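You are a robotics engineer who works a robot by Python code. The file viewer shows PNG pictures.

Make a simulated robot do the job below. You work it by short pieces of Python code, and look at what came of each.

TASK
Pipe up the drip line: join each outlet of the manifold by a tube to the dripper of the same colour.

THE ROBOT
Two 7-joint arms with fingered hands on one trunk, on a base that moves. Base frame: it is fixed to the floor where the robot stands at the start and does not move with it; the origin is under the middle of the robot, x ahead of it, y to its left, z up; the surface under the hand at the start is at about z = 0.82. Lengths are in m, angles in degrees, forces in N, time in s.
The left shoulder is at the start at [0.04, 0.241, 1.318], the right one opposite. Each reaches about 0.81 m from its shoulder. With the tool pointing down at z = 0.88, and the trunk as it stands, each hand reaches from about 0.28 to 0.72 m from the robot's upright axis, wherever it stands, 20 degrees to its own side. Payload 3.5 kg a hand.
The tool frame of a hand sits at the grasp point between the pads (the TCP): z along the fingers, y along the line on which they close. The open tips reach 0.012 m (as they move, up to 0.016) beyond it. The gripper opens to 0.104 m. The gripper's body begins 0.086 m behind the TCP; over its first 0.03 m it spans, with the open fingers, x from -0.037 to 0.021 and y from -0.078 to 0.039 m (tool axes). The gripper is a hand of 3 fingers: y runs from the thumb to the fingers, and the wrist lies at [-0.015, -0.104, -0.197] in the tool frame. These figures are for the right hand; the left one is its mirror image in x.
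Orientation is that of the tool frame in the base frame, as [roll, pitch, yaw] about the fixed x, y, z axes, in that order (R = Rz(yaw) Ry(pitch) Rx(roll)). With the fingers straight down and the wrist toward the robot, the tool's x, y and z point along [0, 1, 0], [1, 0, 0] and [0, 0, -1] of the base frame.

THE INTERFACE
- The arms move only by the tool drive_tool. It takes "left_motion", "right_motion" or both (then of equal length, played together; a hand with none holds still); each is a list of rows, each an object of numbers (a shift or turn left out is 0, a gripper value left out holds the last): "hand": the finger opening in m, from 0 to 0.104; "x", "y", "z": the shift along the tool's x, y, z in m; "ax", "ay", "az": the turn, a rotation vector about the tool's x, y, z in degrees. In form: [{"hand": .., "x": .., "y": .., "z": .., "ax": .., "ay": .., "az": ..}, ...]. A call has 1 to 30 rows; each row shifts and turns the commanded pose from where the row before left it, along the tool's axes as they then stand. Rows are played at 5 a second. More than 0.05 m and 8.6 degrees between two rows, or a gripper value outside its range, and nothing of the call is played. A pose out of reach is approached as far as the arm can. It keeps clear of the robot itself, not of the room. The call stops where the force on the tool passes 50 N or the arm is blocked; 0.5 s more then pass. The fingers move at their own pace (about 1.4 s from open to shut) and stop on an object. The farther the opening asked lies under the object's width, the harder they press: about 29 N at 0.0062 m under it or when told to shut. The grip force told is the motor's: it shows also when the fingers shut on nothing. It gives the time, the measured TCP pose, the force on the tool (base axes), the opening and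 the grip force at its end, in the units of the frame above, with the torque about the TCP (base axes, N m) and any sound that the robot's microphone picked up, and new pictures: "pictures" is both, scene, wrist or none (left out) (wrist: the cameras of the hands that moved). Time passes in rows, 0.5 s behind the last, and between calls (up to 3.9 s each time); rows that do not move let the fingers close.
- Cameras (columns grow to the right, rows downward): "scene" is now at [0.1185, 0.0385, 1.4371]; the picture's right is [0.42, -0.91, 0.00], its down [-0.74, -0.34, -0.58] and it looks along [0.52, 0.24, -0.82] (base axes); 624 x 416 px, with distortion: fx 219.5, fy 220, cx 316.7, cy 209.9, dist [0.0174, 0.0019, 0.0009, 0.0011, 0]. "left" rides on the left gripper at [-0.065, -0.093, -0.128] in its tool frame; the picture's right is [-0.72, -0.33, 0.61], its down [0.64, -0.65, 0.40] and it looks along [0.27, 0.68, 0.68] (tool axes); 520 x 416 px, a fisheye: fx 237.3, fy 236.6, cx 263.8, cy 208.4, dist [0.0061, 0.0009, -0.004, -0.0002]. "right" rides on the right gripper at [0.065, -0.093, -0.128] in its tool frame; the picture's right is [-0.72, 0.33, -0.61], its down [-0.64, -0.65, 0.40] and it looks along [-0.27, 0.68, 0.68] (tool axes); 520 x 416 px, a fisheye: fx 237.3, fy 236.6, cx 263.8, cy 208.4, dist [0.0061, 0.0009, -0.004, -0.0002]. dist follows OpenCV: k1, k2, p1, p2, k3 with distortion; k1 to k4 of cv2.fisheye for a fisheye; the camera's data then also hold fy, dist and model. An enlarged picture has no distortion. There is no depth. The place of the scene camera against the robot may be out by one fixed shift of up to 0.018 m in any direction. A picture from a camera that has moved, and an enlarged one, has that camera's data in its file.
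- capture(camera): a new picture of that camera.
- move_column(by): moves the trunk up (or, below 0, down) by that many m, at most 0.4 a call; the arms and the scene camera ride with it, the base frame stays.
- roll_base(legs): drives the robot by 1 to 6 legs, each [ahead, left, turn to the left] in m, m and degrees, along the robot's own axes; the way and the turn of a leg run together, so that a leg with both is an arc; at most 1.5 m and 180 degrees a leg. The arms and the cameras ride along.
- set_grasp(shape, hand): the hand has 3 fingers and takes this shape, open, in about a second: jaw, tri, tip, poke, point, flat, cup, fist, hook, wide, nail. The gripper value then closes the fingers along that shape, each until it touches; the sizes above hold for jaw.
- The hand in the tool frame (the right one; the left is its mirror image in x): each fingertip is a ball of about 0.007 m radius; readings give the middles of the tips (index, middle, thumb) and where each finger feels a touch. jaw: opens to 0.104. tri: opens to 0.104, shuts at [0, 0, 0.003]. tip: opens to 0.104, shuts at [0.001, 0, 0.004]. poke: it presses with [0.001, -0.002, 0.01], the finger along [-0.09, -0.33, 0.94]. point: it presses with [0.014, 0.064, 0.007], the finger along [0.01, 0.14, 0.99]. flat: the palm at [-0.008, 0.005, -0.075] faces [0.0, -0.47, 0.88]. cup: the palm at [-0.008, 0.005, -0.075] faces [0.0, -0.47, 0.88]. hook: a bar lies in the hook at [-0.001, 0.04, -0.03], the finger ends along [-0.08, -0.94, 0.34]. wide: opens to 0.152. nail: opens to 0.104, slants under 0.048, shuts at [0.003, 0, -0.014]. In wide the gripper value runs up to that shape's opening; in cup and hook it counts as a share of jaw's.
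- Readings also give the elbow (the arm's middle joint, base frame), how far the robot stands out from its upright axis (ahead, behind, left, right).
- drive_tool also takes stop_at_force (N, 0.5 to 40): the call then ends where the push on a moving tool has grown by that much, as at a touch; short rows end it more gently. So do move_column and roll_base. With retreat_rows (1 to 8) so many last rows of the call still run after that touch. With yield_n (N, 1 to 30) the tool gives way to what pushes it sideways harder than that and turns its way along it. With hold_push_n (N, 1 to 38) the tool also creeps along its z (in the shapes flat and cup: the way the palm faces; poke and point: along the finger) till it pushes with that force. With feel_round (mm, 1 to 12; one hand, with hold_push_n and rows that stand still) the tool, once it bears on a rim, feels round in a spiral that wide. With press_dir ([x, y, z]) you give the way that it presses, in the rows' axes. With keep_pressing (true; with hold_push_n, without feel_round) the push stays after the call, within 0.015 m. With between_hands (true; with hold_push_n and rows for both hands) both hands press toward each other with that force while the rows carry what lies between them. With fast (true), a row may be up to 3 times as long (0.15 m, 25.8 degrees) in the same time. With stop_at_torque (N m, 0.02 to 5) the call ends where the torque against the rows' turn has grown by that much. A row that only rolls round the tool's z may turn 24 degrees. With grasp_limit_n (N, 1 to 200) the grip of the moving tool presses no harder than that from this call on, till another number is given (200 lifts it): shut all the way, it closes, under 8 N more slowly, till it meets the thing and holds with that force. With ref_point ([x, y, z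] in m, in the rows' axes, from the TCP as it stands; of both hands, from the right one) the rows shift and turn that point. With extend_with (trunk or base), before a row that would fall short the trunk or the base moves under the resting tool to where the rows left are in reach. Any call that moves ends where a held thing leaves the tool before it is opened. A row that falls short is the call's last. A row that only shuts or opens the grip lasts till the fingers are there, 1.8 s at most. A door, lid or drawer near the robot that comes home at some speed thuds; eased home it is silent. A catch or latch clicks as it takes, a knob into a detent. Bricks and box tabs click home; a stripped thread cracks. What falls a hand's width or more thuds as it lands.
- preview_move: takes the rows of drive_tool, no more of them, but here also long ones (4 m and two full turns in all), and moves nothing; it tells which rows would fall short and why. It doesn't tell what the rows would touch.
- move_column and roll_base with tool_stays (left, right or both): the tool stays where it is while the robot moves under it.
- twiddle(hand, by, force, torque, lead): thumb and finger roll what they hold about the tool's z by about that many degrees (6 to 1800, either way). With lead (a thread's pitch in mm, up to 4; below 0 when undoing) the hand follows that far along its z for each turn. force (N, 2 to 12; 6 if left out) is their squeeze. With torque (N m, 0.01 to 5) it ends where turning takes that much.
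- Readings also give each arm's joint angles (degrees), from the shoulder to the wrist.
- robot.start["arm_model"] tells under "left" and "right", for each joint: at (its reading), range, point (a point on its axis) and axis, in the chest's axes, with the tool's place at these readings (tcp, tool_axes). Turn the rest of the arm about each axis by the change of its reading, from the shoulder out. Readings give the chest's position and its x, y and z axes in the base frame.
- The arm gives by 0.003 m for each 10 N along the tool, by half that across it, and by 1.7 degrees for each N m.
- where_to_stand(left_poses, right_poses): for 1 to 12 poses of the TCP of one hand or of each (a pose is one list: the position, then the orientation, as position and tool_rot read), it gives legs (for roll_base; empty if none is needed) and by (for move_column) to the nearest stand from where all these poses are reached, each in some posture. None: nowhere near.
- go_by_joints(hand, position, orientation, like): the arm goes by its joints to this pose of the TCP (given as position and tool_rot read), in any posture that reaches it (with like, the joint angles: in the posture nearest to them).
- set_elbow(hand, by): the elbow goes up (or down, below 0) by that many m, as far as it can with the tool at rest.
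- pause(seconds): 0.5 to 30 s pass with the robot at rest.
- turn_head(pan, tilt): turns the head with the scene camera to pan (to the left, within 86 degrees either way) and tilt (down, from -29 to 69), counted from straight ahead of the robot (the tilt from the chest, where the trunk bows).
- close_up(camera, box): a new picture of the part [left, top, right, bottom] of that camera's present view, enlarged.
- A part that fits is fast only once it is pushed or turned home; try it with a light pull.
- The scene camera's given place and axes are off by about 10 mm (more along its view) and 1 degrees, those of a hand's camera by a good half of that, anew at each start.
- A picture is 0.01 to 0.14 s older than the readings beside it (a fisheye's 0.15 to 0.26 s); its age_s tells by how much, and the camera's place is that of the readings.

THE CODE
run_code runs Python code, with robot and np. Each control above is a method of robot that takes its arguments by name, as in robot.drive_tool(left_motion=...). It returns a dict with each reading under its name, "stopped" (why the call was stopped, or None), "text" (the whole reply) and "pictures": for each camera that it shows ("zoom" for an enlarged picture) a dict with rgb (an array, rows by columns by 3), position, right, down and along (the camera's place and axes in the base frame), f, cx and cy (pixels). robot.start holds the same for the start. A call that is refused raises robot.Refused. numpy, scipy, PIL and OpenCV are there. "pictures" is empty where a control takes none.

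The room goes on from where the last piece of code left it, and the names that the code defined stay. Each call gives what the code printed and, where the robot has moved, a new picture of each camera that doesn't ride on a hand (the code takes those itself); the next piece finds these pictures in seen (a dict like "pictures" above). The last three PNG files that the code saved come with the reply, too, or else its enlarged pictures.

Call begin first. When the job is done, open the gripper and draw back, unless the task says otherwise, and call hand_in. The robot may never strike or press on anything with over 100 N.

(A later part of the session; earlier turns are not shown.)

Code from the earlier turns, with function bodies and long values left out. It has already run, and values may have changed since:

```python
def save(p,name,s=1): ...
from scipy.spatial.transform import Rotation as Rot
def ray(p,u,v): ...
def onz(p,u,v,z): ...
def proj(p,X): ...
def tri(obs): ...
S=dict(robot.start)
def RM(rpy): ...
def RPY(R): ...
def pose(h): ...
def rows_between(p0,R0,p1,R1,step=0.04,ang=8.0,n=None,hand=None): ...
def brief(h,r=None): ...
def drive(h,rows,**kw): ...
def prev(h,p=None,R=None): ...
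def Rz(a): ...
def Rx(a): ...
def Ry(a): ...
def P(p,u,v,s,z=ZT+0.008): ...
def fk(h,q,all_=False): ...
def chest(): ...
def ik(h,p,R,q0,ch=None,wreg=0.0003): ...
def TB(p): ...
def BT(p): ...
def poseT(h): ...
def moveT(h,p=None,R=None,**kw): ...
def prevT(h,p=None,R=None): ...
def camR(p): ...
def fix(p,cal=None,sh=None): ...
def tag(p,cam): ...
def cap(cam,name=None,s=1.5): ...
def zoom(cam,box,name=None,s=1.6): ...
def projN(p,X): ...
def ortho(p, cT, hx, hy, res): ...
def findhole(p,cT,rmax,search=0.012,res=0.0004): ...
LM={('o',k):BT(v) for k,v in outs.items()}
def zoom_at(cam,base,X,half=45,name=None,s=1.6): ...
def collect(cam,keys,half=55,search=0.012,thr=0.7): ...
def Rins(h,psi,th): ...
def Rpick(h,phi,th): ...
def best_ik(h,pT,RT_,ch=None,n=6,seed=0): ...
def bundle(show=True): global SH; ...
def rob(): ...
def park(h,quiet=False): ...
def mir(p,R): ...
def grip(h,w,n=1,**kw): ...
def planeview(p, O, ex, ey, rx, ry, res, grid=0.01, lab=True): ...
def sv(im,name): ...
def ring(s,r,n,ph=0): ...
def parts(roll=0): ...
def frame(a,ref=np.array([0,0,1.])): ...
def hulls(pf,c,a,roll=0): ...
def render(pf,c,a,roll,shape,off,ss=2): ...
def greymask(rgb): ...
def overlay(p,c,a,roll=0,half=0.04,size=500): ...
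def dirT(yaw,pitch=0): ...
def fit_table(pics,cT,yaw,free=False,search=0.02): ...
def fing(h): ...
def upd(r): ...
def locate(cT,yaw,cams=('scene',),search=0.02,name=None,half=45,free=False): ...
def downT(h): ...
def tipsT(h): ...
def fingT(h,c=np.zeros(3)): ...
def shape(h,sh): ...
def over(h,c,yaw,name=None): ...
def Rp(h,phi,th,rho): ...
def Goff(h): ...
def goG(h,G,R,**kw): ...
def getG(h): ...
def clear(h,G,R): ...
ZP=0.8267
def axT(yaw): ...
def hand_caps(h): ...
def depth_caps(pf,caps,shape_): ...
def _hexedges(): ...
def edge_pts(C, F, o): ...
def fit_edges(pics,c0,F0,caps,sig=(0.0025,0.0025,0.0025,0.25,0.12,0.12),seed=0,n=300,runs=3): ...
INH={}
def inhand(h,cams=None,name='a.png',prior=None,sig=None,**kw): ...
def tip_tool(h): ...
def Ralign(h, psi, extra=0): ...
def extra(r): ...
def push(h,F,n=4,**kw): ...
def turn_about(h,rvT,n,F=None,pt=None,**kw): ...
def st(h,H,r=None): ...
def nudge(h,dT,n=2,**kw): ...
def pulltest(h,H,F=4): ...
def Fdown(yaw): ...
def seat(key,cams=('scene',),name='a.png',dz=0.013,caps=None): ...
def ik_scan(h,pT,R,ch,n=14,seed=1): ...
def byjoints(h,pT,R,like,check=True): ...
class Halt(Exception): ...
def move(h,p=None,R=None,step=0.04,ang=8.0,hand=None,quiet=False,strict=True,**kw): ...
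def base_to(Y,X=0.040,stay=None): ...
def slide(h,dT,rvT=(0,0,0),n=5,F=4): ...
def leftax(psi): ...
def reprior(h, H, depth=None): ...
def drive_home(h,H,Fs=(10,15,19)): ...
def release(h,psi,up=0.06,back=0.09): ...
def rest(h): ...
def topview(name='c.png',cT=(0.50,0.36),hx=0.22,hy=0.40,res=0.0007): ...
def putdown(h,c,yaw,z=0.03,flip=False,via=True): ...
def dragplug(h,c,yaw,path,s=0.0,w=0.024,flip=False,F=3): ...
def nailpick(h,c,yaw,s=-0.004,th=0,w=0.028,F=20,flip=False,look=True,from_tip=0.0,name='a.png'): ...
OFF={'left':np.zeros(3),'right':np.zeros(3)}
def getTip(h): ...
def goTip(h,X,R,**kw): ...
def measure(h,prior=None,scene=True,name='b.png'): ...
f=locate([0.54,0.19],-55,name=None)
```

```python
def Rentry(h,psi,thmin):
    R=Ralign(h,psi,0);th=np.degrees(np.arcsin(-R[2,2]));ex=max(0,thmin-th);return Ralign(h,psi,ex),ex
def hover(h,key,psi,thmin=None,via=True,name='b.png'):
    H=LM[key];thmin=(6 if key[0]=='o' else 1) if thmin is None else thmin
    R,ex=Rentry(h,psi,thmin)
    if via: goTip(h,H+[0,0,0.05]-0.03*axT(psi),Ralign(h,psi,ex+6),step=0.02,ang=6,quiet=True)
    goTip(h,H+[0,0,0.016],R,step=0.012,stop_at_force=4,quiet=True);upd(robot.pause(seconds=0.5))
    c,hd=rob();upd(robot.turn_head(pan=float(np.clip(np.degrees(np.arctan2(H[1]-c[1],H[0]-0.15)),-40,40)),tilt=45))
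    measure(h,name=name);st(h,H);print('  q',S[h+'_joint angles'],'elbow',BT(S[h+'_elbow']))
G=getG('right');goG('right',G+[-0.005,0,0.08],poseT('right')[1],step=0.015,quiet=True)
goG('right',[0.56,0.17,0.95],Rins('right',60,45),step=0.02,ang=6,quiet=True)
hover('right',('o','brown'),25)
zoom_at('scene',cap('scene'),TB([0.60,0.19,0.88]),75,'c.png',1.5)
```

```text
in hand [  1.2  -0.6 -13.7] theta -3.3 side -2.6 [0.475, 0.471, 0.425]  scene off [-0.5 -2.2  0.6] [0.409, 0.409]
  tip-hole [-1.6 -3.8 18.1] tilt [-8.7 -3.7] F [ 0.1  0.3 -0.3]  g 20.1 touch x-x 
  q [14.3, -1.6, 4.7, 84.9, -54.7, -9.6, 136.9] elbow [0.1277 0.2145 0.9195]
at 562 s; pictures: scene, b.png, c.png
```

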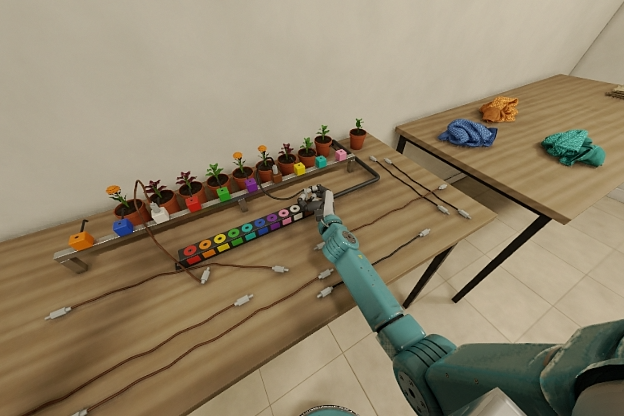

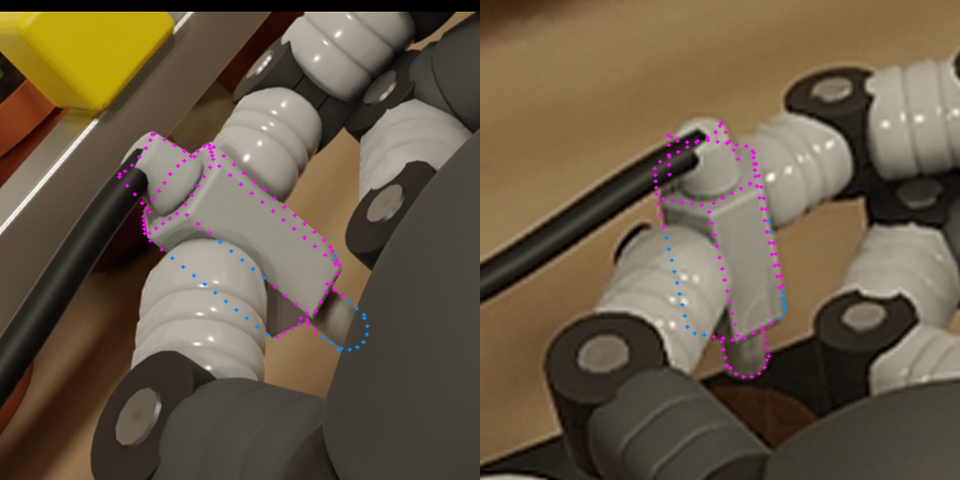

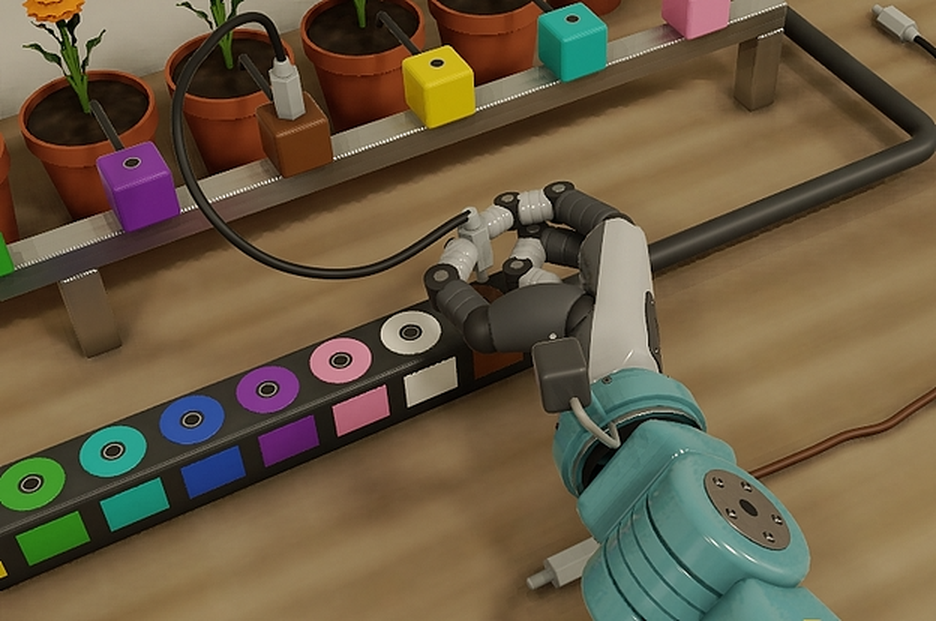

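```python
def enter(h,key):
    H=LM[key];R=poseT(h)[1]
    r=goTip(h,H+[0,0,0.007],R,step=0.005,stop_at_force=3,quiet=True)
    r=goTip(h,H+[0,0,0.003],R,step=0.002,stop_at_force=3,quiet=True);st(h,H)
    r=goTip(h,H+[0,0,-0.008],R,step=0.0015,stop_at_force=2,quiet=True)
    r=push(h,3,3);st(h,H,r)
    return -(getTip(h)-H)[2]
def upright(h,key,psi,thf=16):
    H=LM[key];p,R=poseT(h);a=R@INH[h][1][:,0];th=np.degrees(np.arcsin(-R[2,2]))
    L=max(0.02,getG(h)[2]-(H[2]-0.002));d=np.r_[a[:2]/abs(a[2])*L,0];dth=max(0,thf-th)
    r=slide(h,d*0.5,0.3*dth*leftax(psi),n=4,F=4);st(h,H,r)
    r=slide(h,d*0.5,0.7*dth*leftax(psi),n=5,F=4)
    p,R=poseT(h);ct,Ft=INH[h];T=np.array(S[h+'_fingertips']);g=(T[0]+T[2])/2;g=ct+Ft[:,0]*((g-ct)@Ft[:,0])
    a=R.T@np.array([0,0,-1.]);v=np.cross(Ft[:,0],a);Q=Rot.from_rotvec(v/max(np.linalg.norm(v),1e-9)*np.arcsin(min(1,np.linalg.norm(v)))).as_matrix()
    INH[h]=(g+Q@(ct-g),Q@Ft);st(h,H,r)
key=('o','brown');H=LM[key]
d=enter('right',key);print(d)
if d>0.003:
    upright('right',key,25,20)
measure('right');st('right',H)
```

```text
tip-hole [-0.3 -0.3  1.9] tilt [-8.7 -3.7] F [-0.6  0.3  1.1]  g 20.1 touch x-x 
  tip-hole [ 0.6 -1.9 -4.1] tilt [-8.6 -3.9] F [ 0.4 -0.5  2.8]  lever mm [ 2. 11.] g 20.0 touch x-x 
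0.004067773244247674
  tip-hole [-1.6 -1.9 -4.3] tilt [-12.   -5.4] F [ 2.  -0.9  4.2]  lever mm [13.  8.] g 20.3 touch x-x 
  tip-hole [ 2.4  1.1 -5.3] tilt [ 0. -0.] F [5.7 0.9 3.2]  lever mm [  6. -11.] g 20.3 touch x-x 
in hand [  2.5  -1.  -14.9] theta 18.0 side 1.8 [0.524, 0.523, 0.523]  scene off [-0.2 -1.9  0.6] [0.434, 0.433]
  tip-hole [ 1.3 -0.8 -3.4] tilt [ 0.2 -4.6] F [5.7 0.9 3.2]  lever mm [10. -8.] g 20.3 touch x-x
at 570 s; pictures: scene, b.png
```

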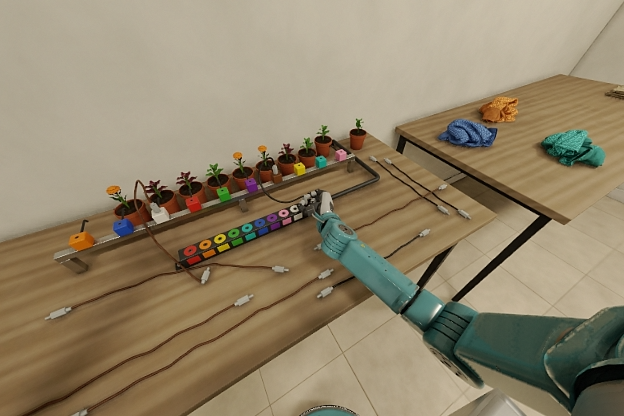

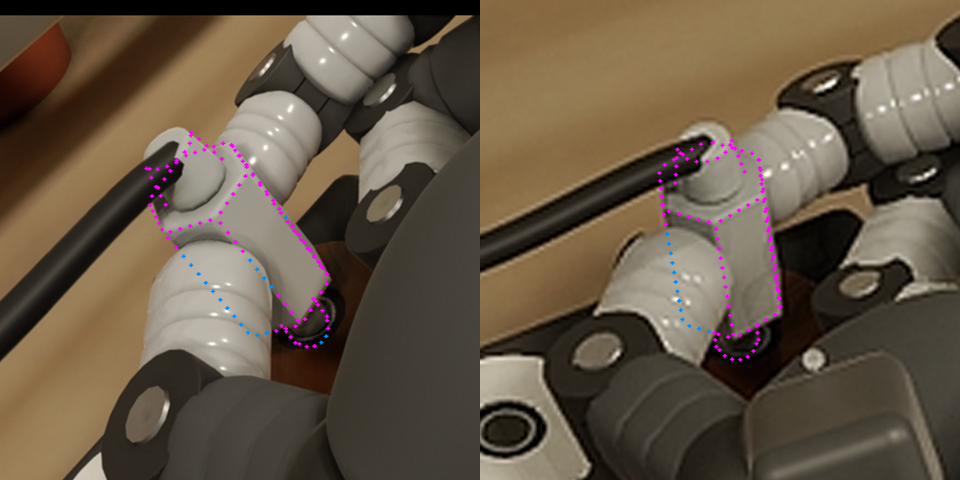

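```python
r=slide('right',[0.0003,-0.001,0],n=2,F=7);st('right',H,r)
ok=drive_home('right',H,(11,16,20));print(ok)
measure('right');st('right',H)
```

```text
tip-hole [ 2.6 -0.9 -6.4] tilt [ 0.3 -4.6] F [5.7 0.8 6.2]  lever mm [1. 4.] g 19.9 touch x-x 
  tip-hole [ 1.2 -1.2 -6.8] tilt [ 0.3 -4.8] F [5.  0.7 9.5]  lever mm [0. 5.] g 20.0 touch x-x 
  tip-hole [  1.8  -2.5 -11.4] tilt [ 0.4 -4.9] F [ 5.2 -3.1 12.7]  lever mm [-2.  1.] g 20.0 touch xxx 
  tip-hole [  2.1  -3.6 -12.4] tilt [ 0.2 -5.5] F [ 1.9 -0.2 20.5]  lever mm [ -7. -13.] g 19.6 touch xxx 
False
in hand [  1.6  -0.7 -13.9] theta 17.9 side -0.6 [0.511, 0.511, 0.488]  scene off [ 0.5 -0.8  0.8] [0.43, 0.428]
  tip-hole [  3.1  -1.7 -13.5] tilt [-0.9 -3.5] F [ 1.9 -0.2 20.5]  lever mm [ -9. -15.] g 19.6 touch xxx
at 575 s; pictures: scene, b.png
```

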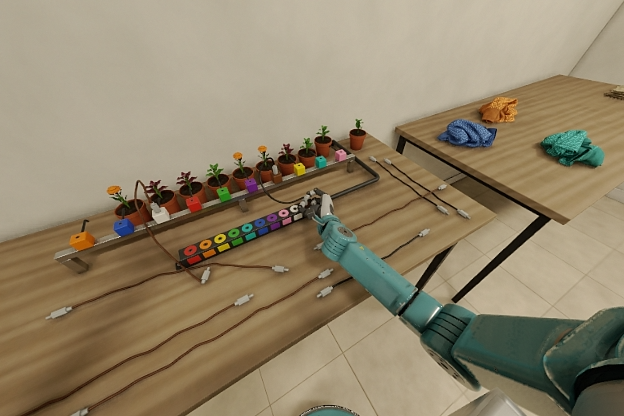

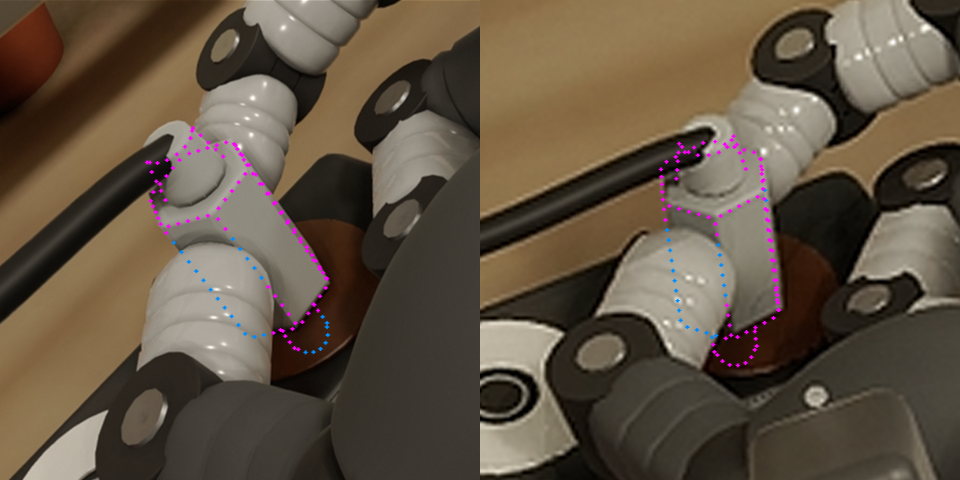

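```python
def tug(h,H,F=4):
    r=push(h,2,6);st(h,H,r)
    up=[-x for x in downT(h)]
    r=upd(robot.drive_tool(**{h+'_motion':[{}]*6},hold_push_n=F,press_dir=up));st(h,H,r)
    r=upd(robot.drive_tool(**{h+'_motion':[{}]*3},hold_push_n=F,press_dir=up));st(h,H,r)
    held=S[h+'_wrist_force'][2]<-F+1.2 and (getTip(h)-H)[2]<-0.0075
    return held
print(tug('right',H,5))
r=push('right',12,6);st('right',H,r)
r=push('right',14,4);st('right',H,r)
```

```text
tip-hole [  0.3  -1.3 -12.8] tilt [-1.6 -2.9] F [ 1.2 -1.2  2.6]  lever mm [-35.  -5.] g 20.1 touch xxx 
  tip-hole [ 1.4 -0.5 -8.8] tilt [-1.2 -2.5] F [ 1.4  0.7 -6.6]  g 19.8 touch x-x 
  tip-hole [ 1.6 -0.6 -8.8] tilt [-1.1 -2.5] F [ 0.7  2.1 -5.4]  g 19.9 touch x-x 
True
  tip-hole [  2.4  -0.8 -12.2] tilt [-0.6 -3. ] F [ 0.8  1.  12.6]  lever mm [-3. -6.] g 20.3 touch xxx 
   >> heard: snap
  tip-hole [  2.5  -0.8 -12.4] tilt [-0.4 -3. ] F [-0.2  0.1 14.6]  lever mm [-5. -8.] g 20.1 touch xxx
at 581 s; pictures: scene
```

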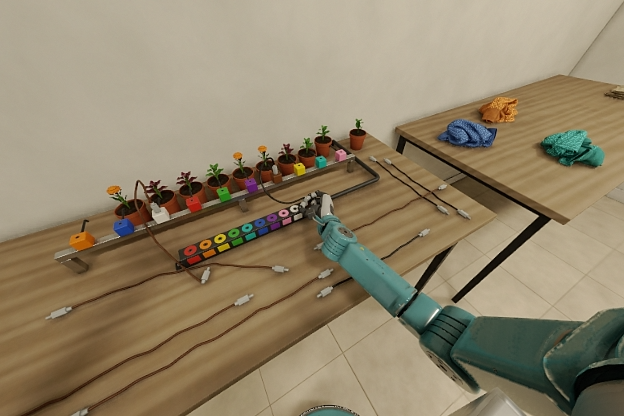

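```python
release('right',25);rest('right')
upd(robot.turn_head(pan=-5,tilt=48))
g=seat(('o','brown'),('scene',))
fW=locate([0.55,0.505],-30,name=None)
zoom_at('scene',cap('scene'),TB([0.62,0.38,0.86]),110,'b.png',1.7)
for h,ya in(('left',fW['yaw']),('right',fW['yaw'])):
    print(h,prevT(h,fW['c']+[0,0,0.03],Rpick(h,ya,0))['text'][:300])
```

```text
right: p=[0.4328, 0.2142, 1.0979] rpy=[179.9, -25.4, 77.2] F=[0.3, 0.6, -0.3] w=0.0315 g=0.0 q=[39.8, 75.8, -14.4, 127.6, 65.6, -77.2, 74.7]
('o', 'brown') centre-hole [ 0.3  0.6 11.9] gap -0.1 tilt [-0.9 -3.9] vertex 30 [0.501, 0.525, 0.526]
plug [0.5491 0.5064 0.8267] yaw -30.3 score 0.85
left left hand would fall short: row 19 (row 19: the arm is stretched; short by 0.004 m and 1.0 degrees; the last pose is in reach with the trunk moved by -0.1 m; with extend_with the robot looks for a place from which the rows are in reach)
left fingertips at the last pose, as now bent (base frame): [[0
right every row is in reach
right fingertips at the last pose, as now bent (base frame): [[0.438, 0.631, 0.869], [0.44, 0.603, 0.903], [0.423, 0.587, 0.871]]
at 590 s; pictures: scene, a.png, b.png
```

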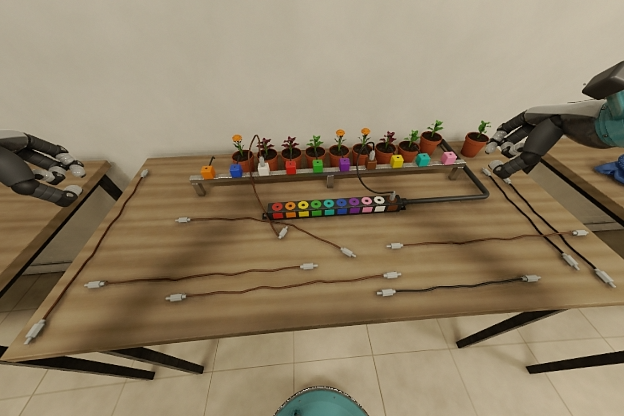

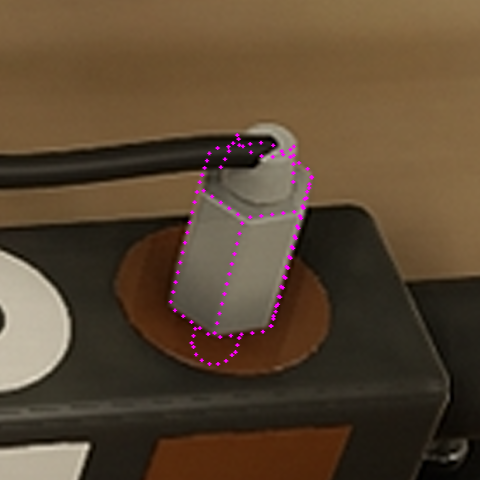

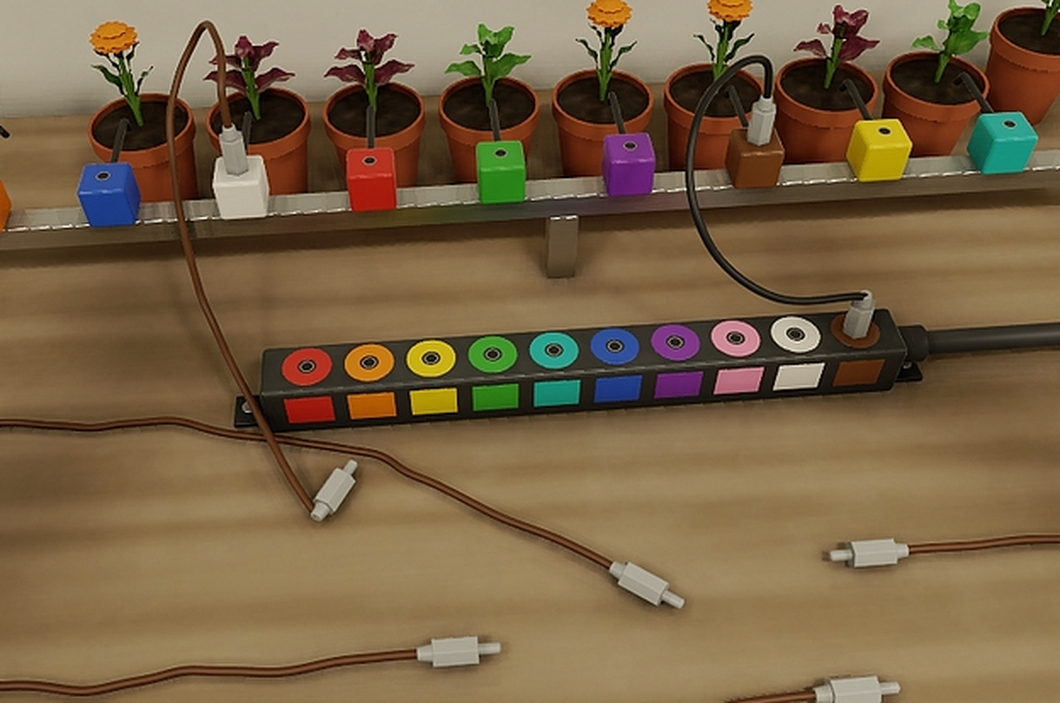

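```python
base_to(0.33,X=0.075)
print(prevT('left',fW['c']+[0,0,-0.015],Rpick('left',fW['yaw'],0))['text'][:300])
moveT('left',[0.50,0.55,1.02],Rpick('left',40,0))
print(prevT('left',fW['c']+[0,0,-0.015],Rpick('left',fW['yaw'],0))['text'][:300])
```

```text
base (array([0.0732, 0.3297, 1.2174]), np.float64(-0.03259084778138721))
every row is in reach
left fingertips at the last pose, as now bent (base frame): [[0.424, 0.589, 0.825], [0.442, 0.611, 0.858], [0.438, 0.634, 0.826]]
left: p=[0.3757, 0.6425, 1.0199] rpy=[-179.9, -0.1, 51.8] F=[0.4, -0.1, -0.2] w=0.0321 g=0.0 q=[50.7, 50.6, -29.7, 115.5, 75.0, -82.7, -4.6]
every row is in reach
left fingertips at the last pose, as now bent (base frame): [[0.423, 0.588, 0.825], [0.442, 0.611, 0.858], [0.437, 0.633, 0.826]]
at 594 s; pictures: scene
```

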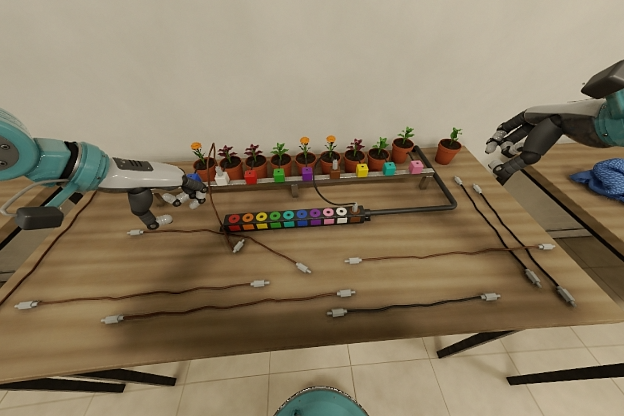

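```python
nailpick('left',fW['c'],fW['yaw'],s=-0.0055,from_tip=0.015)
measure('left',scene=False)
```

```text
plug [0.5488 0.5047 0.8267] yaw -30.0 score 0.37
Traceback (most recent call last):
  File "code85", line 2, in <module>
    nailpick('left',fW['c'],fW['yaw'],s=-0.0055,from_tip=0.015)
    ~~~~~~~~^^^^^^^^^^^^^^^^^^^^^^^^^^^^^^^^^^^^^^^^^^^^^^^^^^^
  File "code78", line 8, in nailpick
    if f['score']<0.5: raise Halt('poor fit')
                       ^^^^^^^^^^^^^^^^^^^^^^
Halt: poor fit
at 599 s; pictures: scene, a.png
```

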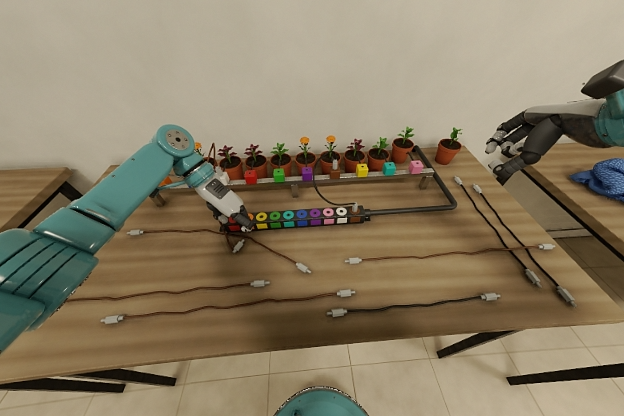

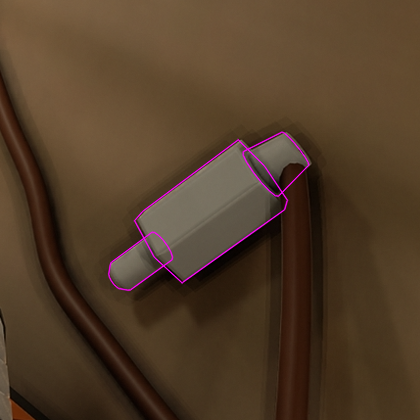

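```python
def swivel_path(c,yaw,yaw2,dtail=(0,0),n=None):
    tail=np.array(c[:2])-0.02*axT(yaw)[:2];n=n or max(1,int(abs(yaw2-yaw)/35))
    return [tuple(tail+np.array(dtail)*t+0.02*axT(yaw+(yaw2-yaw)*t)[:2])+(yaw+(yaw2-yaw)*t,) for t in np.linspace(0,1,n+1)[1:]]
moveT('left',[0.52,0.53,0.97],Rpick('left',30,0),quiet=True)
moveT('left',[0.52,0.53,0.97],Rpick('left',100,0),quiet=True)
print(prevT('left',fW['c']+[0,0,0.003],Rpick('left',150,0))['text'][:300])
```

```text
every row is in reach
left fingertips at the last pose, as now bent (base frame): [[0.441, 0.639, 0.845], [0.421, 0.61, 0.877], [0.423, 0.582, 0.845]]
at 603 s; pictures: scene
```

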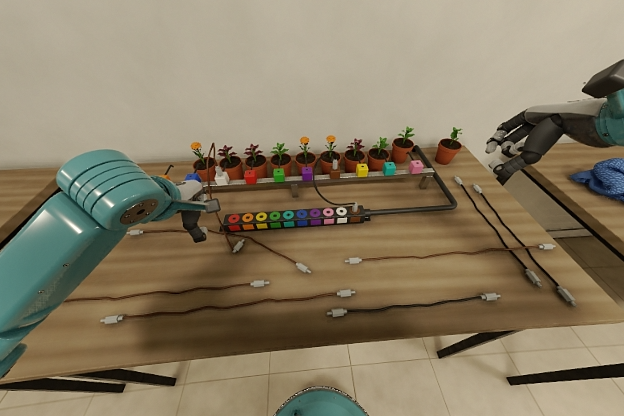

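```python
f=locate(fW['c'],fW['yaw'],name=None)
dragplug('left',f['c'],f['yaw'],swivel_path(f['c'],f['yaw'],-215,(-0.005,0)),s=0.007,flip=True,w=0.026)
moveT('left',[0.50,0.60,1.0],Rpick('left',30,0),quiet=True);rest('left')
topview(cT=(0.53,0.45),hx=0.15,hy=0.25)
```

```text
plug [0.5493 0.5066 0.8267] yaw -29.8 score 0.52
  w 0.024 g 0.1 F [-0.4, 0.6, 0.4] | idx [9.2, 16.6, 2.2] [12.6, 16.6, -6.0] | mid  None | th [-10.6, -18.9, 2.8] None
  w 0.0067 g 3.1 F [0.5, 0.8, 3.2] | idx [7.3, 11.5, 1.1] [6.7, 8.1, -1.3] | mid  None | th [-4.7, -10.8, 3.3] [-1.4, -6.2, 1.2]
  w 0.0055 g 3.3 F [0.5, 0.0, 2.6] | idx [11.0, 4.5, -1.4] [8.3, 2.1, -3.9] | mid  None | th [-12.1, -4.9, -0.2] [-7.6, -3.9, -2.4]
  w 0.0054 g 3.1 F [0.1, -0.8, 3.8] | idx [11.5, -3.0, -1.3] [7.4, -2.4, -3.8] | mid  None | th [-12.5, 3.4, -0.3] [-8.4, 1.8, -2.4]
  w 0.0053 g 3.1 F [0.8, -0.5, 2.2] | idx [7.3, -9.4, -1.3] [4.1, -6.8, -3.0] | mid  None | th [-7.9, 10.3, -0.3] [-4.8, 6.0, -4.9]
  w 0.0046 g 2.7 F [0.5, -1.3, 5.2] | idx [0.3, -11.9, -1.2] [-0.6, -8.0, -3.5] | mid  None | th [0.1, 12.6, -0.8] [1.0, 6.9, -3.2]
  w 0.0035 g 2.9 F [-0.7, -2.5, 7.9] | idx [-6.9, -10.1, -1.1] [-5.2, -7.1, -2.2] | mid  None | th [6.4, 10.4, -1.2] [4.8, 5.4, -3.3]
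left: p=[0.3211, 0.7439, 1.1004] rpy=[179.8, 25.4, 127.0] F=[0.4, -0.1, 0.4] w=0.0248 g=0.0 q=[112.5, 91.4, -92.3, 134.2, 70.4, -66.1, 81.1]
at 639 s; pictures: scene, c.png
```

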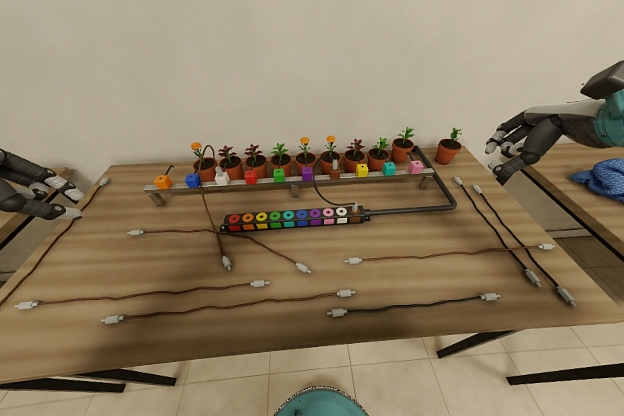

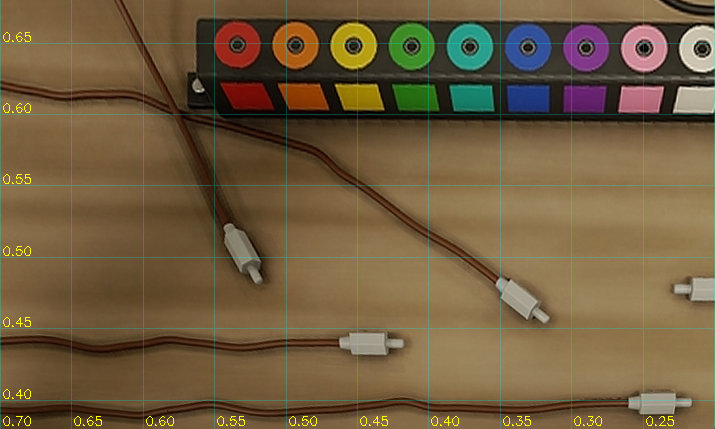

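```python
moveT('left',[0.47,0.55,1.08],Rins('left',-65,65))
base_to(0.05,X=0.06)
upd(robot.turn_head(pan=25,tilt=48))
f=locate([0.502,0.531],-151,name=None);fW=f
moveT('left',[0.50,0.45,1.03],Rpick('left',120,0))
print(prevT('left',fW['c']+[0,0,0.08],Rpick('left',fW['yaw'],0))['text'][:400])
print(best_ik('left',fW['c']+[0,0,-0.015],Rpick('left',fW['yaw'],0),n=5))
```

```text
left: p=[0.3454, 0.6351, 1.0813] rpy=[-179.8, 25.0, 127.2] F=[-0.1, 0.0, 0.4] w=0.0248 g=0.0 q=[107.3, 70.9, -91.8, 141.8, 57.9, -76.0, 109.0]
base (array([0.0605, 0.047 , 1.2191]), np.float64(-0.11639339770385959))
plug [0.502  0.5311 0.8267] yaw -150.8 score 0.84
left: p=[0.3955, 0.5452, 1.0301] rpy=[-180.0, 0.0, 131.8] F=[0.0, -0.7, -0.3] w=0.0248 g=0.1 q=[102.6, 77.5, -94.0, 118.9, 56.6, -79.6, 74.3]
every row is in reach
left fingertips at the last pose, as now bent (base frame): [[0.367, 0.639, 0.903], [0.376, 0.615, 0.954], [0.394, 0.608, 0.904]]
[(18.960217990728367, array([ 71.,  46., -88.,  63.,  57., -96., 141.]), array([0.29, 0.49, 1.12])), (6.587153283794123, array([ 41.,  17.,   3.,  63., 155., 108., -80.]), array([0.27, 0.38, 0.99])), (10.206702636774565, array([ 95.,  -4., 137.,  63.,  15.,  46., -75.]), array([0.38, 0.28, 1.19])), (8.916749924879367, array([  74.,  -14.,   93.,   63., -112.,  -62.,   82.]), array([0.36, 0.24, 1.1 ])), (4.191295658595976, array([  41.,   25.,  -10.,   63.,   -9., -111.,  108.]), array([0.26, 0.41, 1.01]))]
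at 645 s; pictures: scene, 980_zoom.png
```

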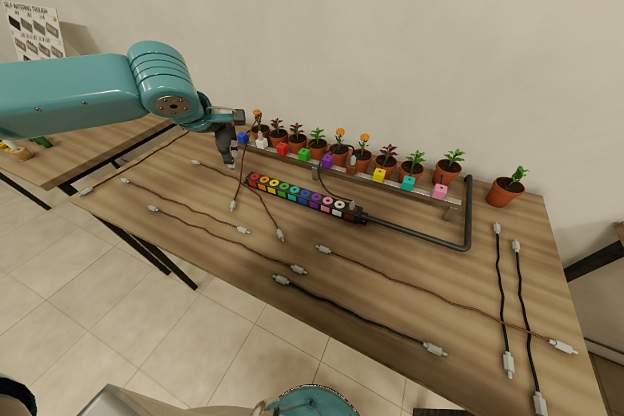

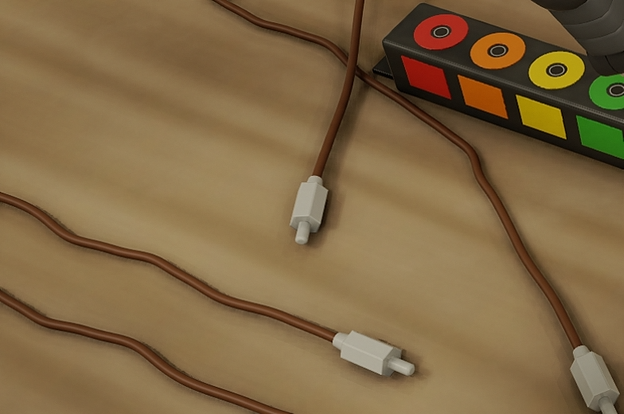

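```python
def nailpick(h,c,yaw,s=-0.004,th=0,w=0.028,F=20,flip=False,look=True,from_tip=0.0,name='a.png'):
    shape(h,'nail');grip(h,0.02,1,grasp_limit_n=200)
    ya=yaw+(180 if flip else 0)
    if look:
        goG(h,np.array([c[0],c[1],ZP+0.08])+from_tip*axT(yaw),Rpick(h,ya,0),hand=0.02,quiet=True);grip(h,0.045,2)
        f=locate(c,yaw,cams=(h,),search=0.012,name=name,half=50)
        if f['score']<0.5 and (np.linalg.norm(f['c'][:2]-np.array(c[:2]))>0.003 or abs(f['yaw']-yaw)>4): raise Halt('poor fit')
        c=(2*f['c'][:2]+np.array(c[:2]))/3 if np.linalg.norm(f['c'][:2]-np.array(c[:2]))<0.003 else f['c'].copy();yaw=f['yaw'];ya=yaw+(180 if flip else 0)
    c=np.array([c[0],c[1],ZP]);g=c+s*axT(yaw);R=Rpick(h,ya,th);o=from_tip*axT(yaw)
    goG(h,g+o+[0,0,0.035],R,hand=w-0.006,quiet=True,step=0.02,stop_at_force=3)
    goG(h,g+o+[0,0,0.016 if not from_tip else 0.008],R,step=0.01,hand=w,quiet=True,stop_at_force=3)
    if from_tip: goG(h,g+[0,0,0.007],R,step=0.005,quiet=True,stop_at_force=3)
    r=goG(h,g+[0,0,-0.003],R,step=0.002,stop_at_force=2.0,quiet=True);fingT(h,c)
    if getG(h)[2]>ZP+0.005: raise Halt('stopped high')
    r=upd(robot.drive_tool(**{h+'_motion':[{}]*3},hold_push_n=3,press_dir=downT(h)))
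    r=grip(h,0.0,4,grasp_limit_n=5,hold_push_n=3,press_dir=downT(h))
    r=grip(h,0.0,2,grasp_limit_n=10)
    p,R=poseT(h);r=moveT(h,p+[0,0,0.012],R,step=0.006,quiet=True)
    r=grip(h,0.0,3,grasp_limit_n=F);fingT(h,getG(h))
    if r['stopped'] or not S.get(h+'_touch'): raise Halt('lost '+str(r['stopped']))
    sg=1 if h=='right' else -1;Ft=np.array([[-sg,0,0],[0,1,0],[0,0,-sg]],float);INH[h]=(Goff(h)-s*Ft[:,0]+[0,0,0.002],Ft);OFF[h]=np.zeros(3)
    return True
nailpick('left',fW['c'],fW['yaw'],s=-0.0055)
measure('left',scene=False,name=None)
G=getG('left');goG('left',G+[0.01,-0.01,0.08],poseT('left')[1],step=0.015,quiet=True)
goG('left',[0.56,0.40,0.99],Rins('left',-20,50),step=0.02,ang=6)
base_to(-0.02,X=0.04)
hover('left',('o','white'),-25)
zoom_at('scene',cap('scene'),TB([0.63,0.30,0.90]),90,'c.png',1.5)
```

```text
plug [0.4998 0.5286 0.8267] yaw -150.9 score 0.86
  w 0.0269 g 0.0 F [0.3, 0.5, 1.7] | idx [-5.9, 24.2, 2.0] [-0.5, 23.4, -6.2] | mid  None | th [16.0, -13.2, 2.5] None
  w 0.0068 g 20.1 F [-0.2, -0.1, 0.2] | idx [-4.5, 9.0, 0.5] [-2.0, 5.5, -1.2] | mid  None | th [5.4, -11.5, 0.2] [4.1, -7.9, -0.7]
in hand [  4.5  -0.8 -17.3] theta -21.8 side 0.4 [0.353, 0.352, 0.349] 
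left: p=[0.4755, 0.5055, 0.9765] rpy=[179.9, 39.6, 171.7] F=[-0.1, -0.2, 0.0] w=0.0067 g=20.1 q=[88.5, 65.7, -100.1, 119.4, 24.7, -78.1, 151.8]
base (array([ 0.0422, -0.0201,  1.2193]), np.float64(-0.11074768595352147))
in hand [  1.8  -2.  -11.9] theta -5.5 side -6.4 [0.502, 0.501, 0.501]  scene off [-0.5  1.4  0. ] [0.461, 0.46]
  tip-hole [ 9.2 -7.5 17.2] tilt [-13.   -1.2] F [-0.5  0.1 -0.8]  g 20.2 touch x-x 
  q [22.1, 18.1, -29.4, 82.9, -61.1, -37.4, 173.0] elbow [0.1614 0.303  0.9405]
at 676 s; pictures: scene, a.png, b.png, c.png
```

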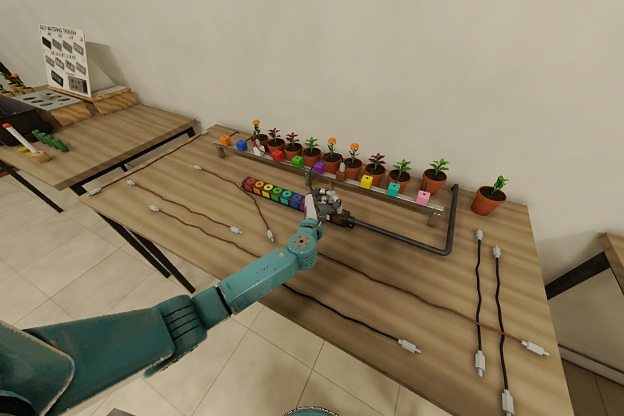

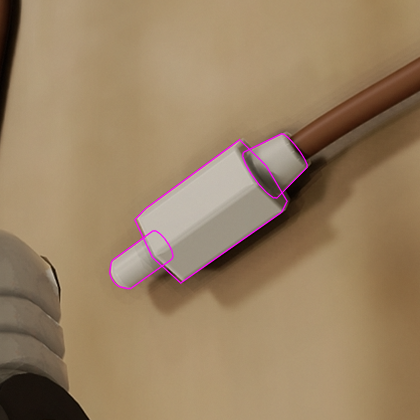

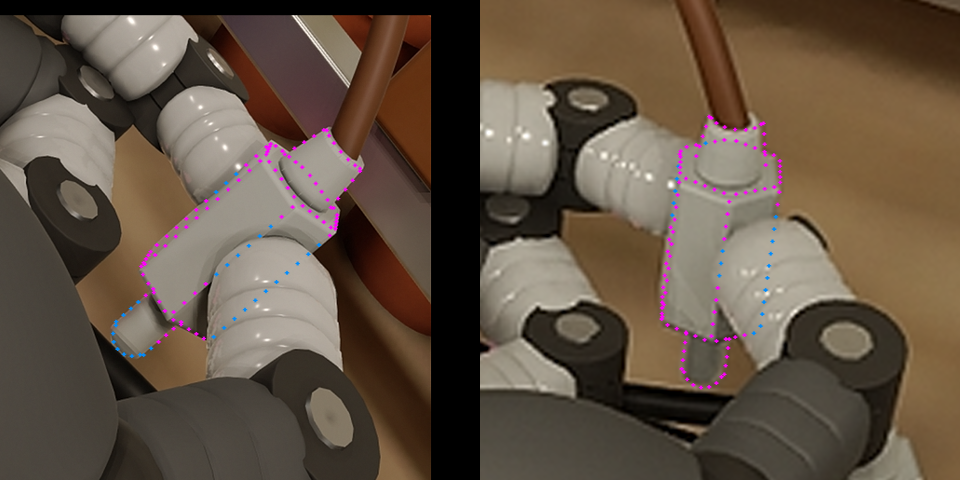

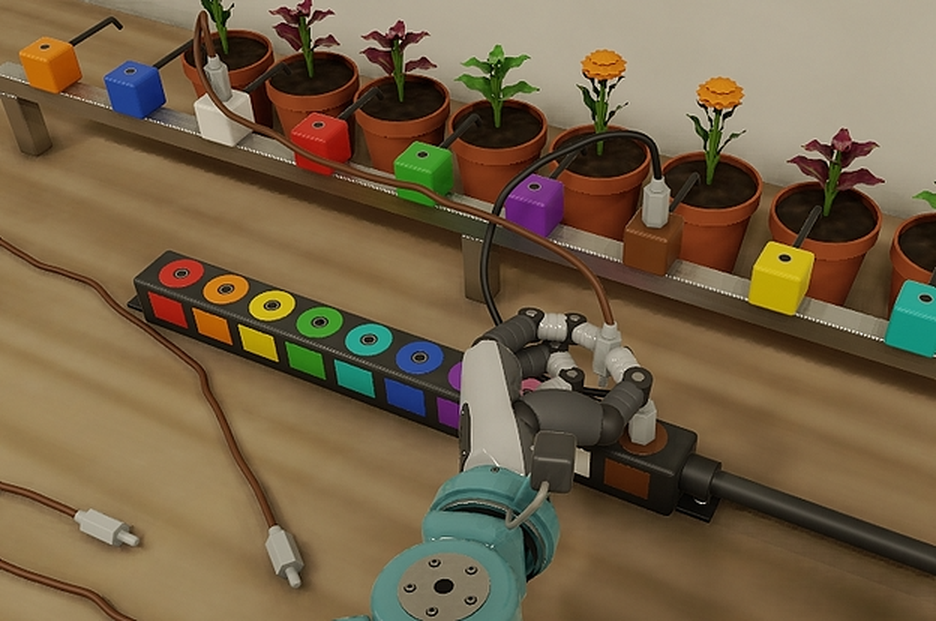

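```python
key=('o','white');H=LM[key];R=poseT('left')[1]
goTip('left',H+[-0.018,0.004,0.018],R,step=0.01,quiet=True,stop_at_force=3)
goTip('left',H+[-0.018,0.004,0.007],R,step=0.006,quiet=True,stop_at_force=3)
goTip('left',H+[0,0,0.007],R,step=0.005,quiet=True,stop_at_force=3);upd(robot.pause(seconds=0.5))
measure('left');st('left',H)
d=enter('left',key);print(d)
if d>0.003:
    upright('left',key,-25,19)
measure('left',name='c.png');st('left',H)
```

```text
in hand [  0.3  -1.5 -13.9] theta -4.6 side -3.6 [0.479, 0.479, 0.479]  scene off [-0.1  1.4  0.4] [0.39, 0.389]
  tip-hole [-1.6  0.2  8.6] tilt [-11.1   0.9] F [ 0.1 -0.2  0.3]  g 19.6 touch x-x 
  tip-hole [ 0.3 -0.8  2.3] tilt [-11.1   0.9] F [-0.3  0.3 -0.1]  g 20.2 touch x-x 
  tip-hole [ 0.4  0.9 -2.5] tilt [-11.1   1. ] F [-0.1 -0.4  2.3]  g 20.2 touch x-x 
0.002532721278049266
in hand [  0.9  -1.3 -11.2] theta -3.7 side -4.2 [0.482, 0.48, 0.479]  scene off [-0.9  1.2 -0.4] [0.41, 0.41]
  tip-hole [ 2.3 -0.5 -4.3] tilt [-10.6   0.1] F [-0.1 -0.4  2.3]  g 20.2 touch x-x
at 684 s; pictures: scene, b.png, c.png
```

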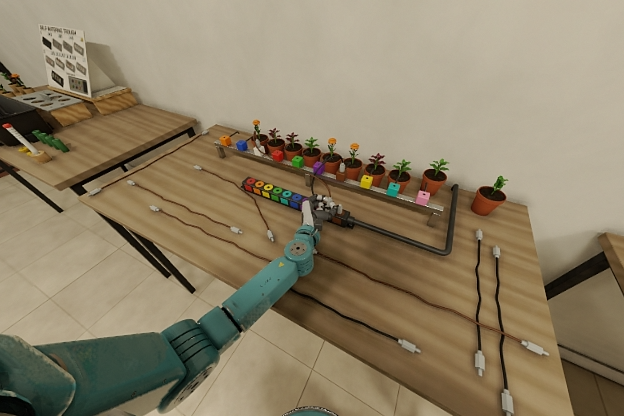

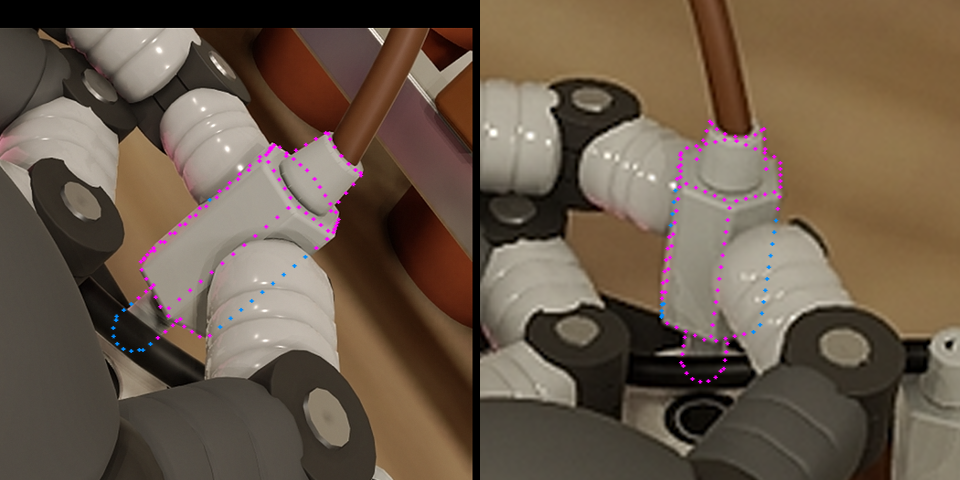

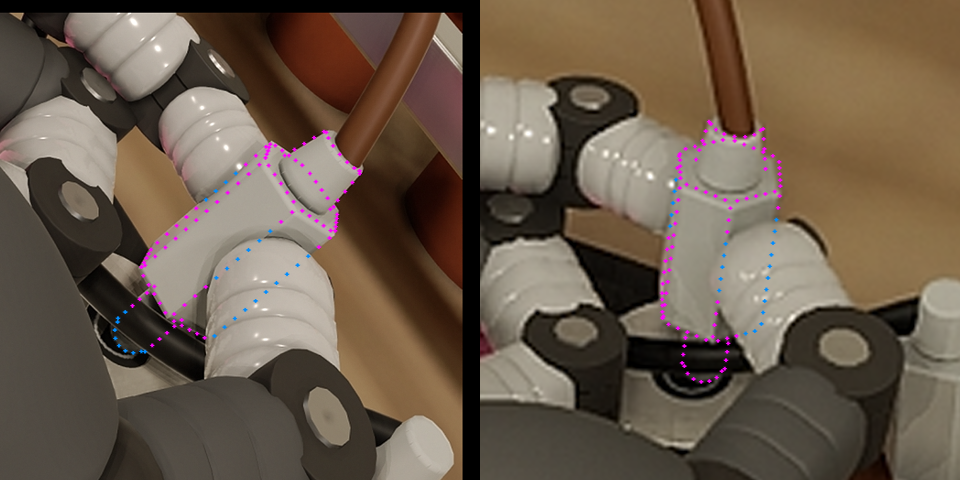

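```python
R=poseT('left')[1]
goTip('left',H+[0,0,0.012],R,step=0.004,quiet=True)
goTip('left',H+[0,0,0.05],R,step=0.01,quiet=True)
goTip('left',H+[-0.05,0.01,0.05],R,step=0.015,quiet=True)
goTip('left',H+[-0.05,0.01,0.004],R,step=0.008,quiet=True,stop_at_force=3);st('left',H)
z1=zoom_at('scene',cap('scene'),TB(H+[0,0,0.02]),52)
goTip('left',H+[-0.012,0.002,0.004],R,step=0.005,quiet=True,stop_at_force=3);st('left',H)
goTip('left',H+[0,0,0.004],R,step=0.004,quiet=True,stop_at_force=3);upd(robot.pause(seconds=0.5))
measure('left');st('left',H)
z2=zoom_at('scene',cap('scene'),TB(H+[0,0,0.02]),52);sv(np.hstack([z1['rgb'],z2['rgb']]),'a.png')
```

```text
tip-hole [-49.    9.5   2.8] tilt [-10.3  -0. ] F [0.2 0.3 0.5]  g 19.8 touch x-x 
  tip-hole [-11.3   3.6   3.8] tilt [-10.9   0.3] F [0.3 0.5 0.4]  g 20.0 touch x-x 
in hand [  0.4  -1.5 -13.9] theta -3.0 side -3.7 [0.487, 0.486, 0.484]  scene off [0.3 1.3 0.8] [0.389, 0.389]
  tip-hole [-2.  -0.4  5.4] tilt [-9.7  0.4] F [0.5 0.1 1.2]  g 19.9 touch x-x
at 694 s; pictures: scene, b.png, a.png
```

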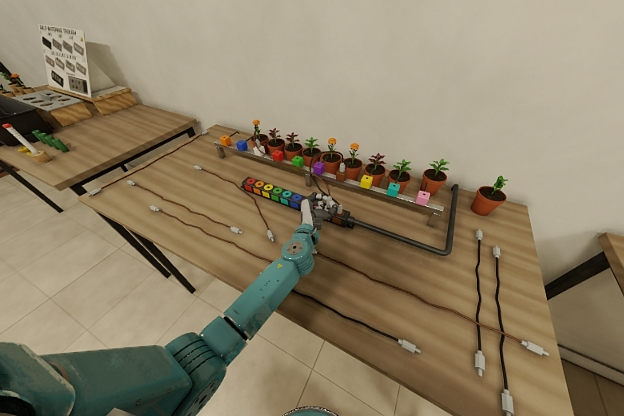

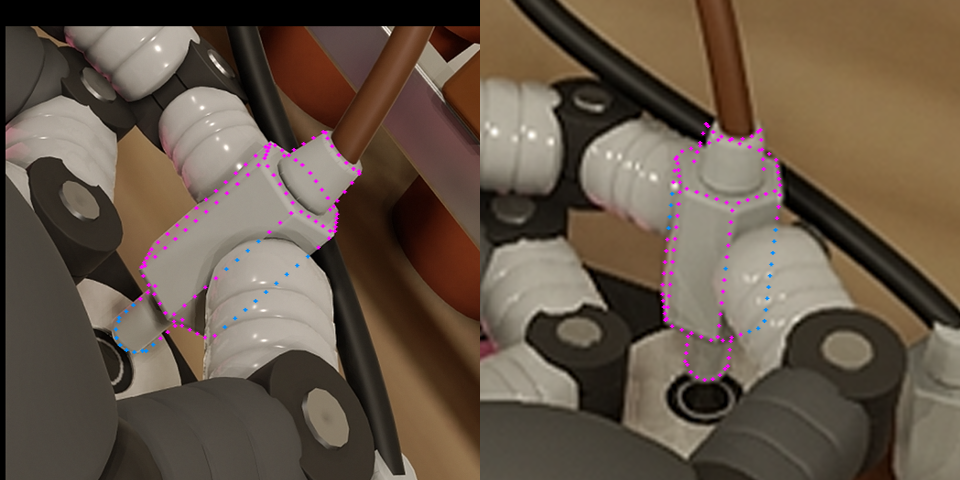

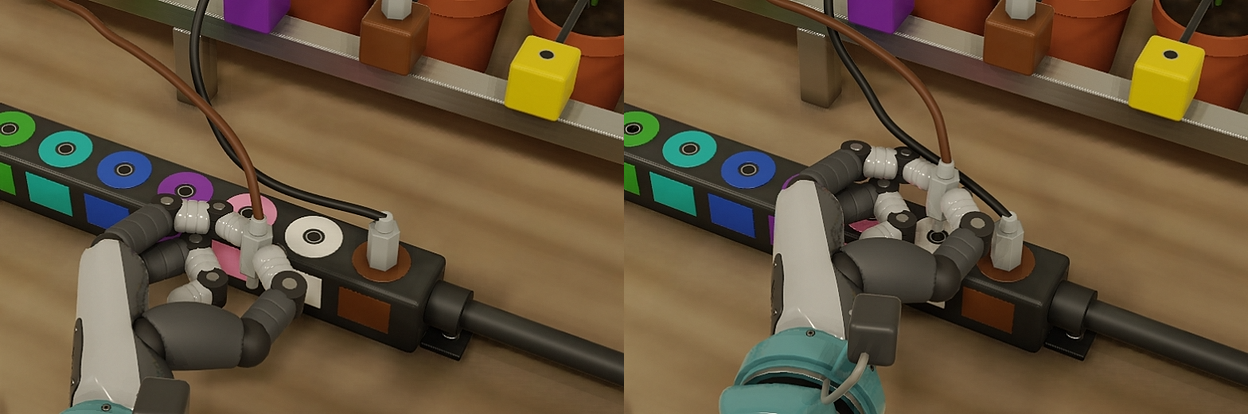

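```python
def enter(h,key):
    H=LM[key];R=poseT(h)[1]
    if (getTip(h)-H)[2]>0.009: r=goTip(h,H+[0,0,0.007],R,step=0.005,stop_at_force=3,quiet=True)
    r=goTip(h,H+[0,0,0.003],R,step=0.002,stop_at_force=3,quiet=True);st(h,H)
    r=goTip(h,H+[0,0,-0.008],R,step=0.0015,stop_at_force=2.5,quiet=True)
    r=push(h,4,4);st(h,H,r)
    return -(getTip(h)-H)[2]
def drive_home(h,H,Fs=(10,15,19)):
    snapped=False
    for F in Fs:
        r=push(h,F,5);st(h,H,r)
        if 'snap' in r['text']: snapped=True;break
        if r['stopped']: break
    if snapped: r=push(h,13,4);st(h,H,r)
    return snapped
d=enter('left',key);print(d)
if d>0.003:
    upright('left',key,-25,21)
    measure('left',name='b.png');st('left',H)
```

```text
tip-hole [0.6 0.9 3.3] tilt [-9.7  0.4] F [-0.6  0.5  0.5]  g 20.0 touch x-x 
  tip-hole [ 0.3  0.4 -6.4] tilt [-9.6  0.4] F [0.  1.6 4. ]  lever mm [  4. -12.] g 20.0 touch x-x 
0.0063610559189873905
  tip-hole [-3.2  1.7 -6.4] tilt [-13.5   2.2] F [3.  1.  2.7]  lever mm [-17.  -4.] g 20.3 touch x-x 
  tip-hole [ 3.2 -0.4 -8.4] tilt [ 0. -0.] F [ 6.8 -0.2  3.6]  lever mm [-17.   6.] g 20.3 touch x-x 
in hand [  1.5  -0.6 -12.3] theta 15.7 side -1.9 [0.469, 0.468, 0.442]  scene off [-0.   0.5  0.2] [0.352, 0.352]
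  tip-hole [  1.1  -0.4 -10.3] tilt [-5.3  0.5] F [ 6.8 -0.2  3.6]  lever mm [-18.   6.] g 20.3 touch x-x
at 701 s; pictures: scene, b.png
```

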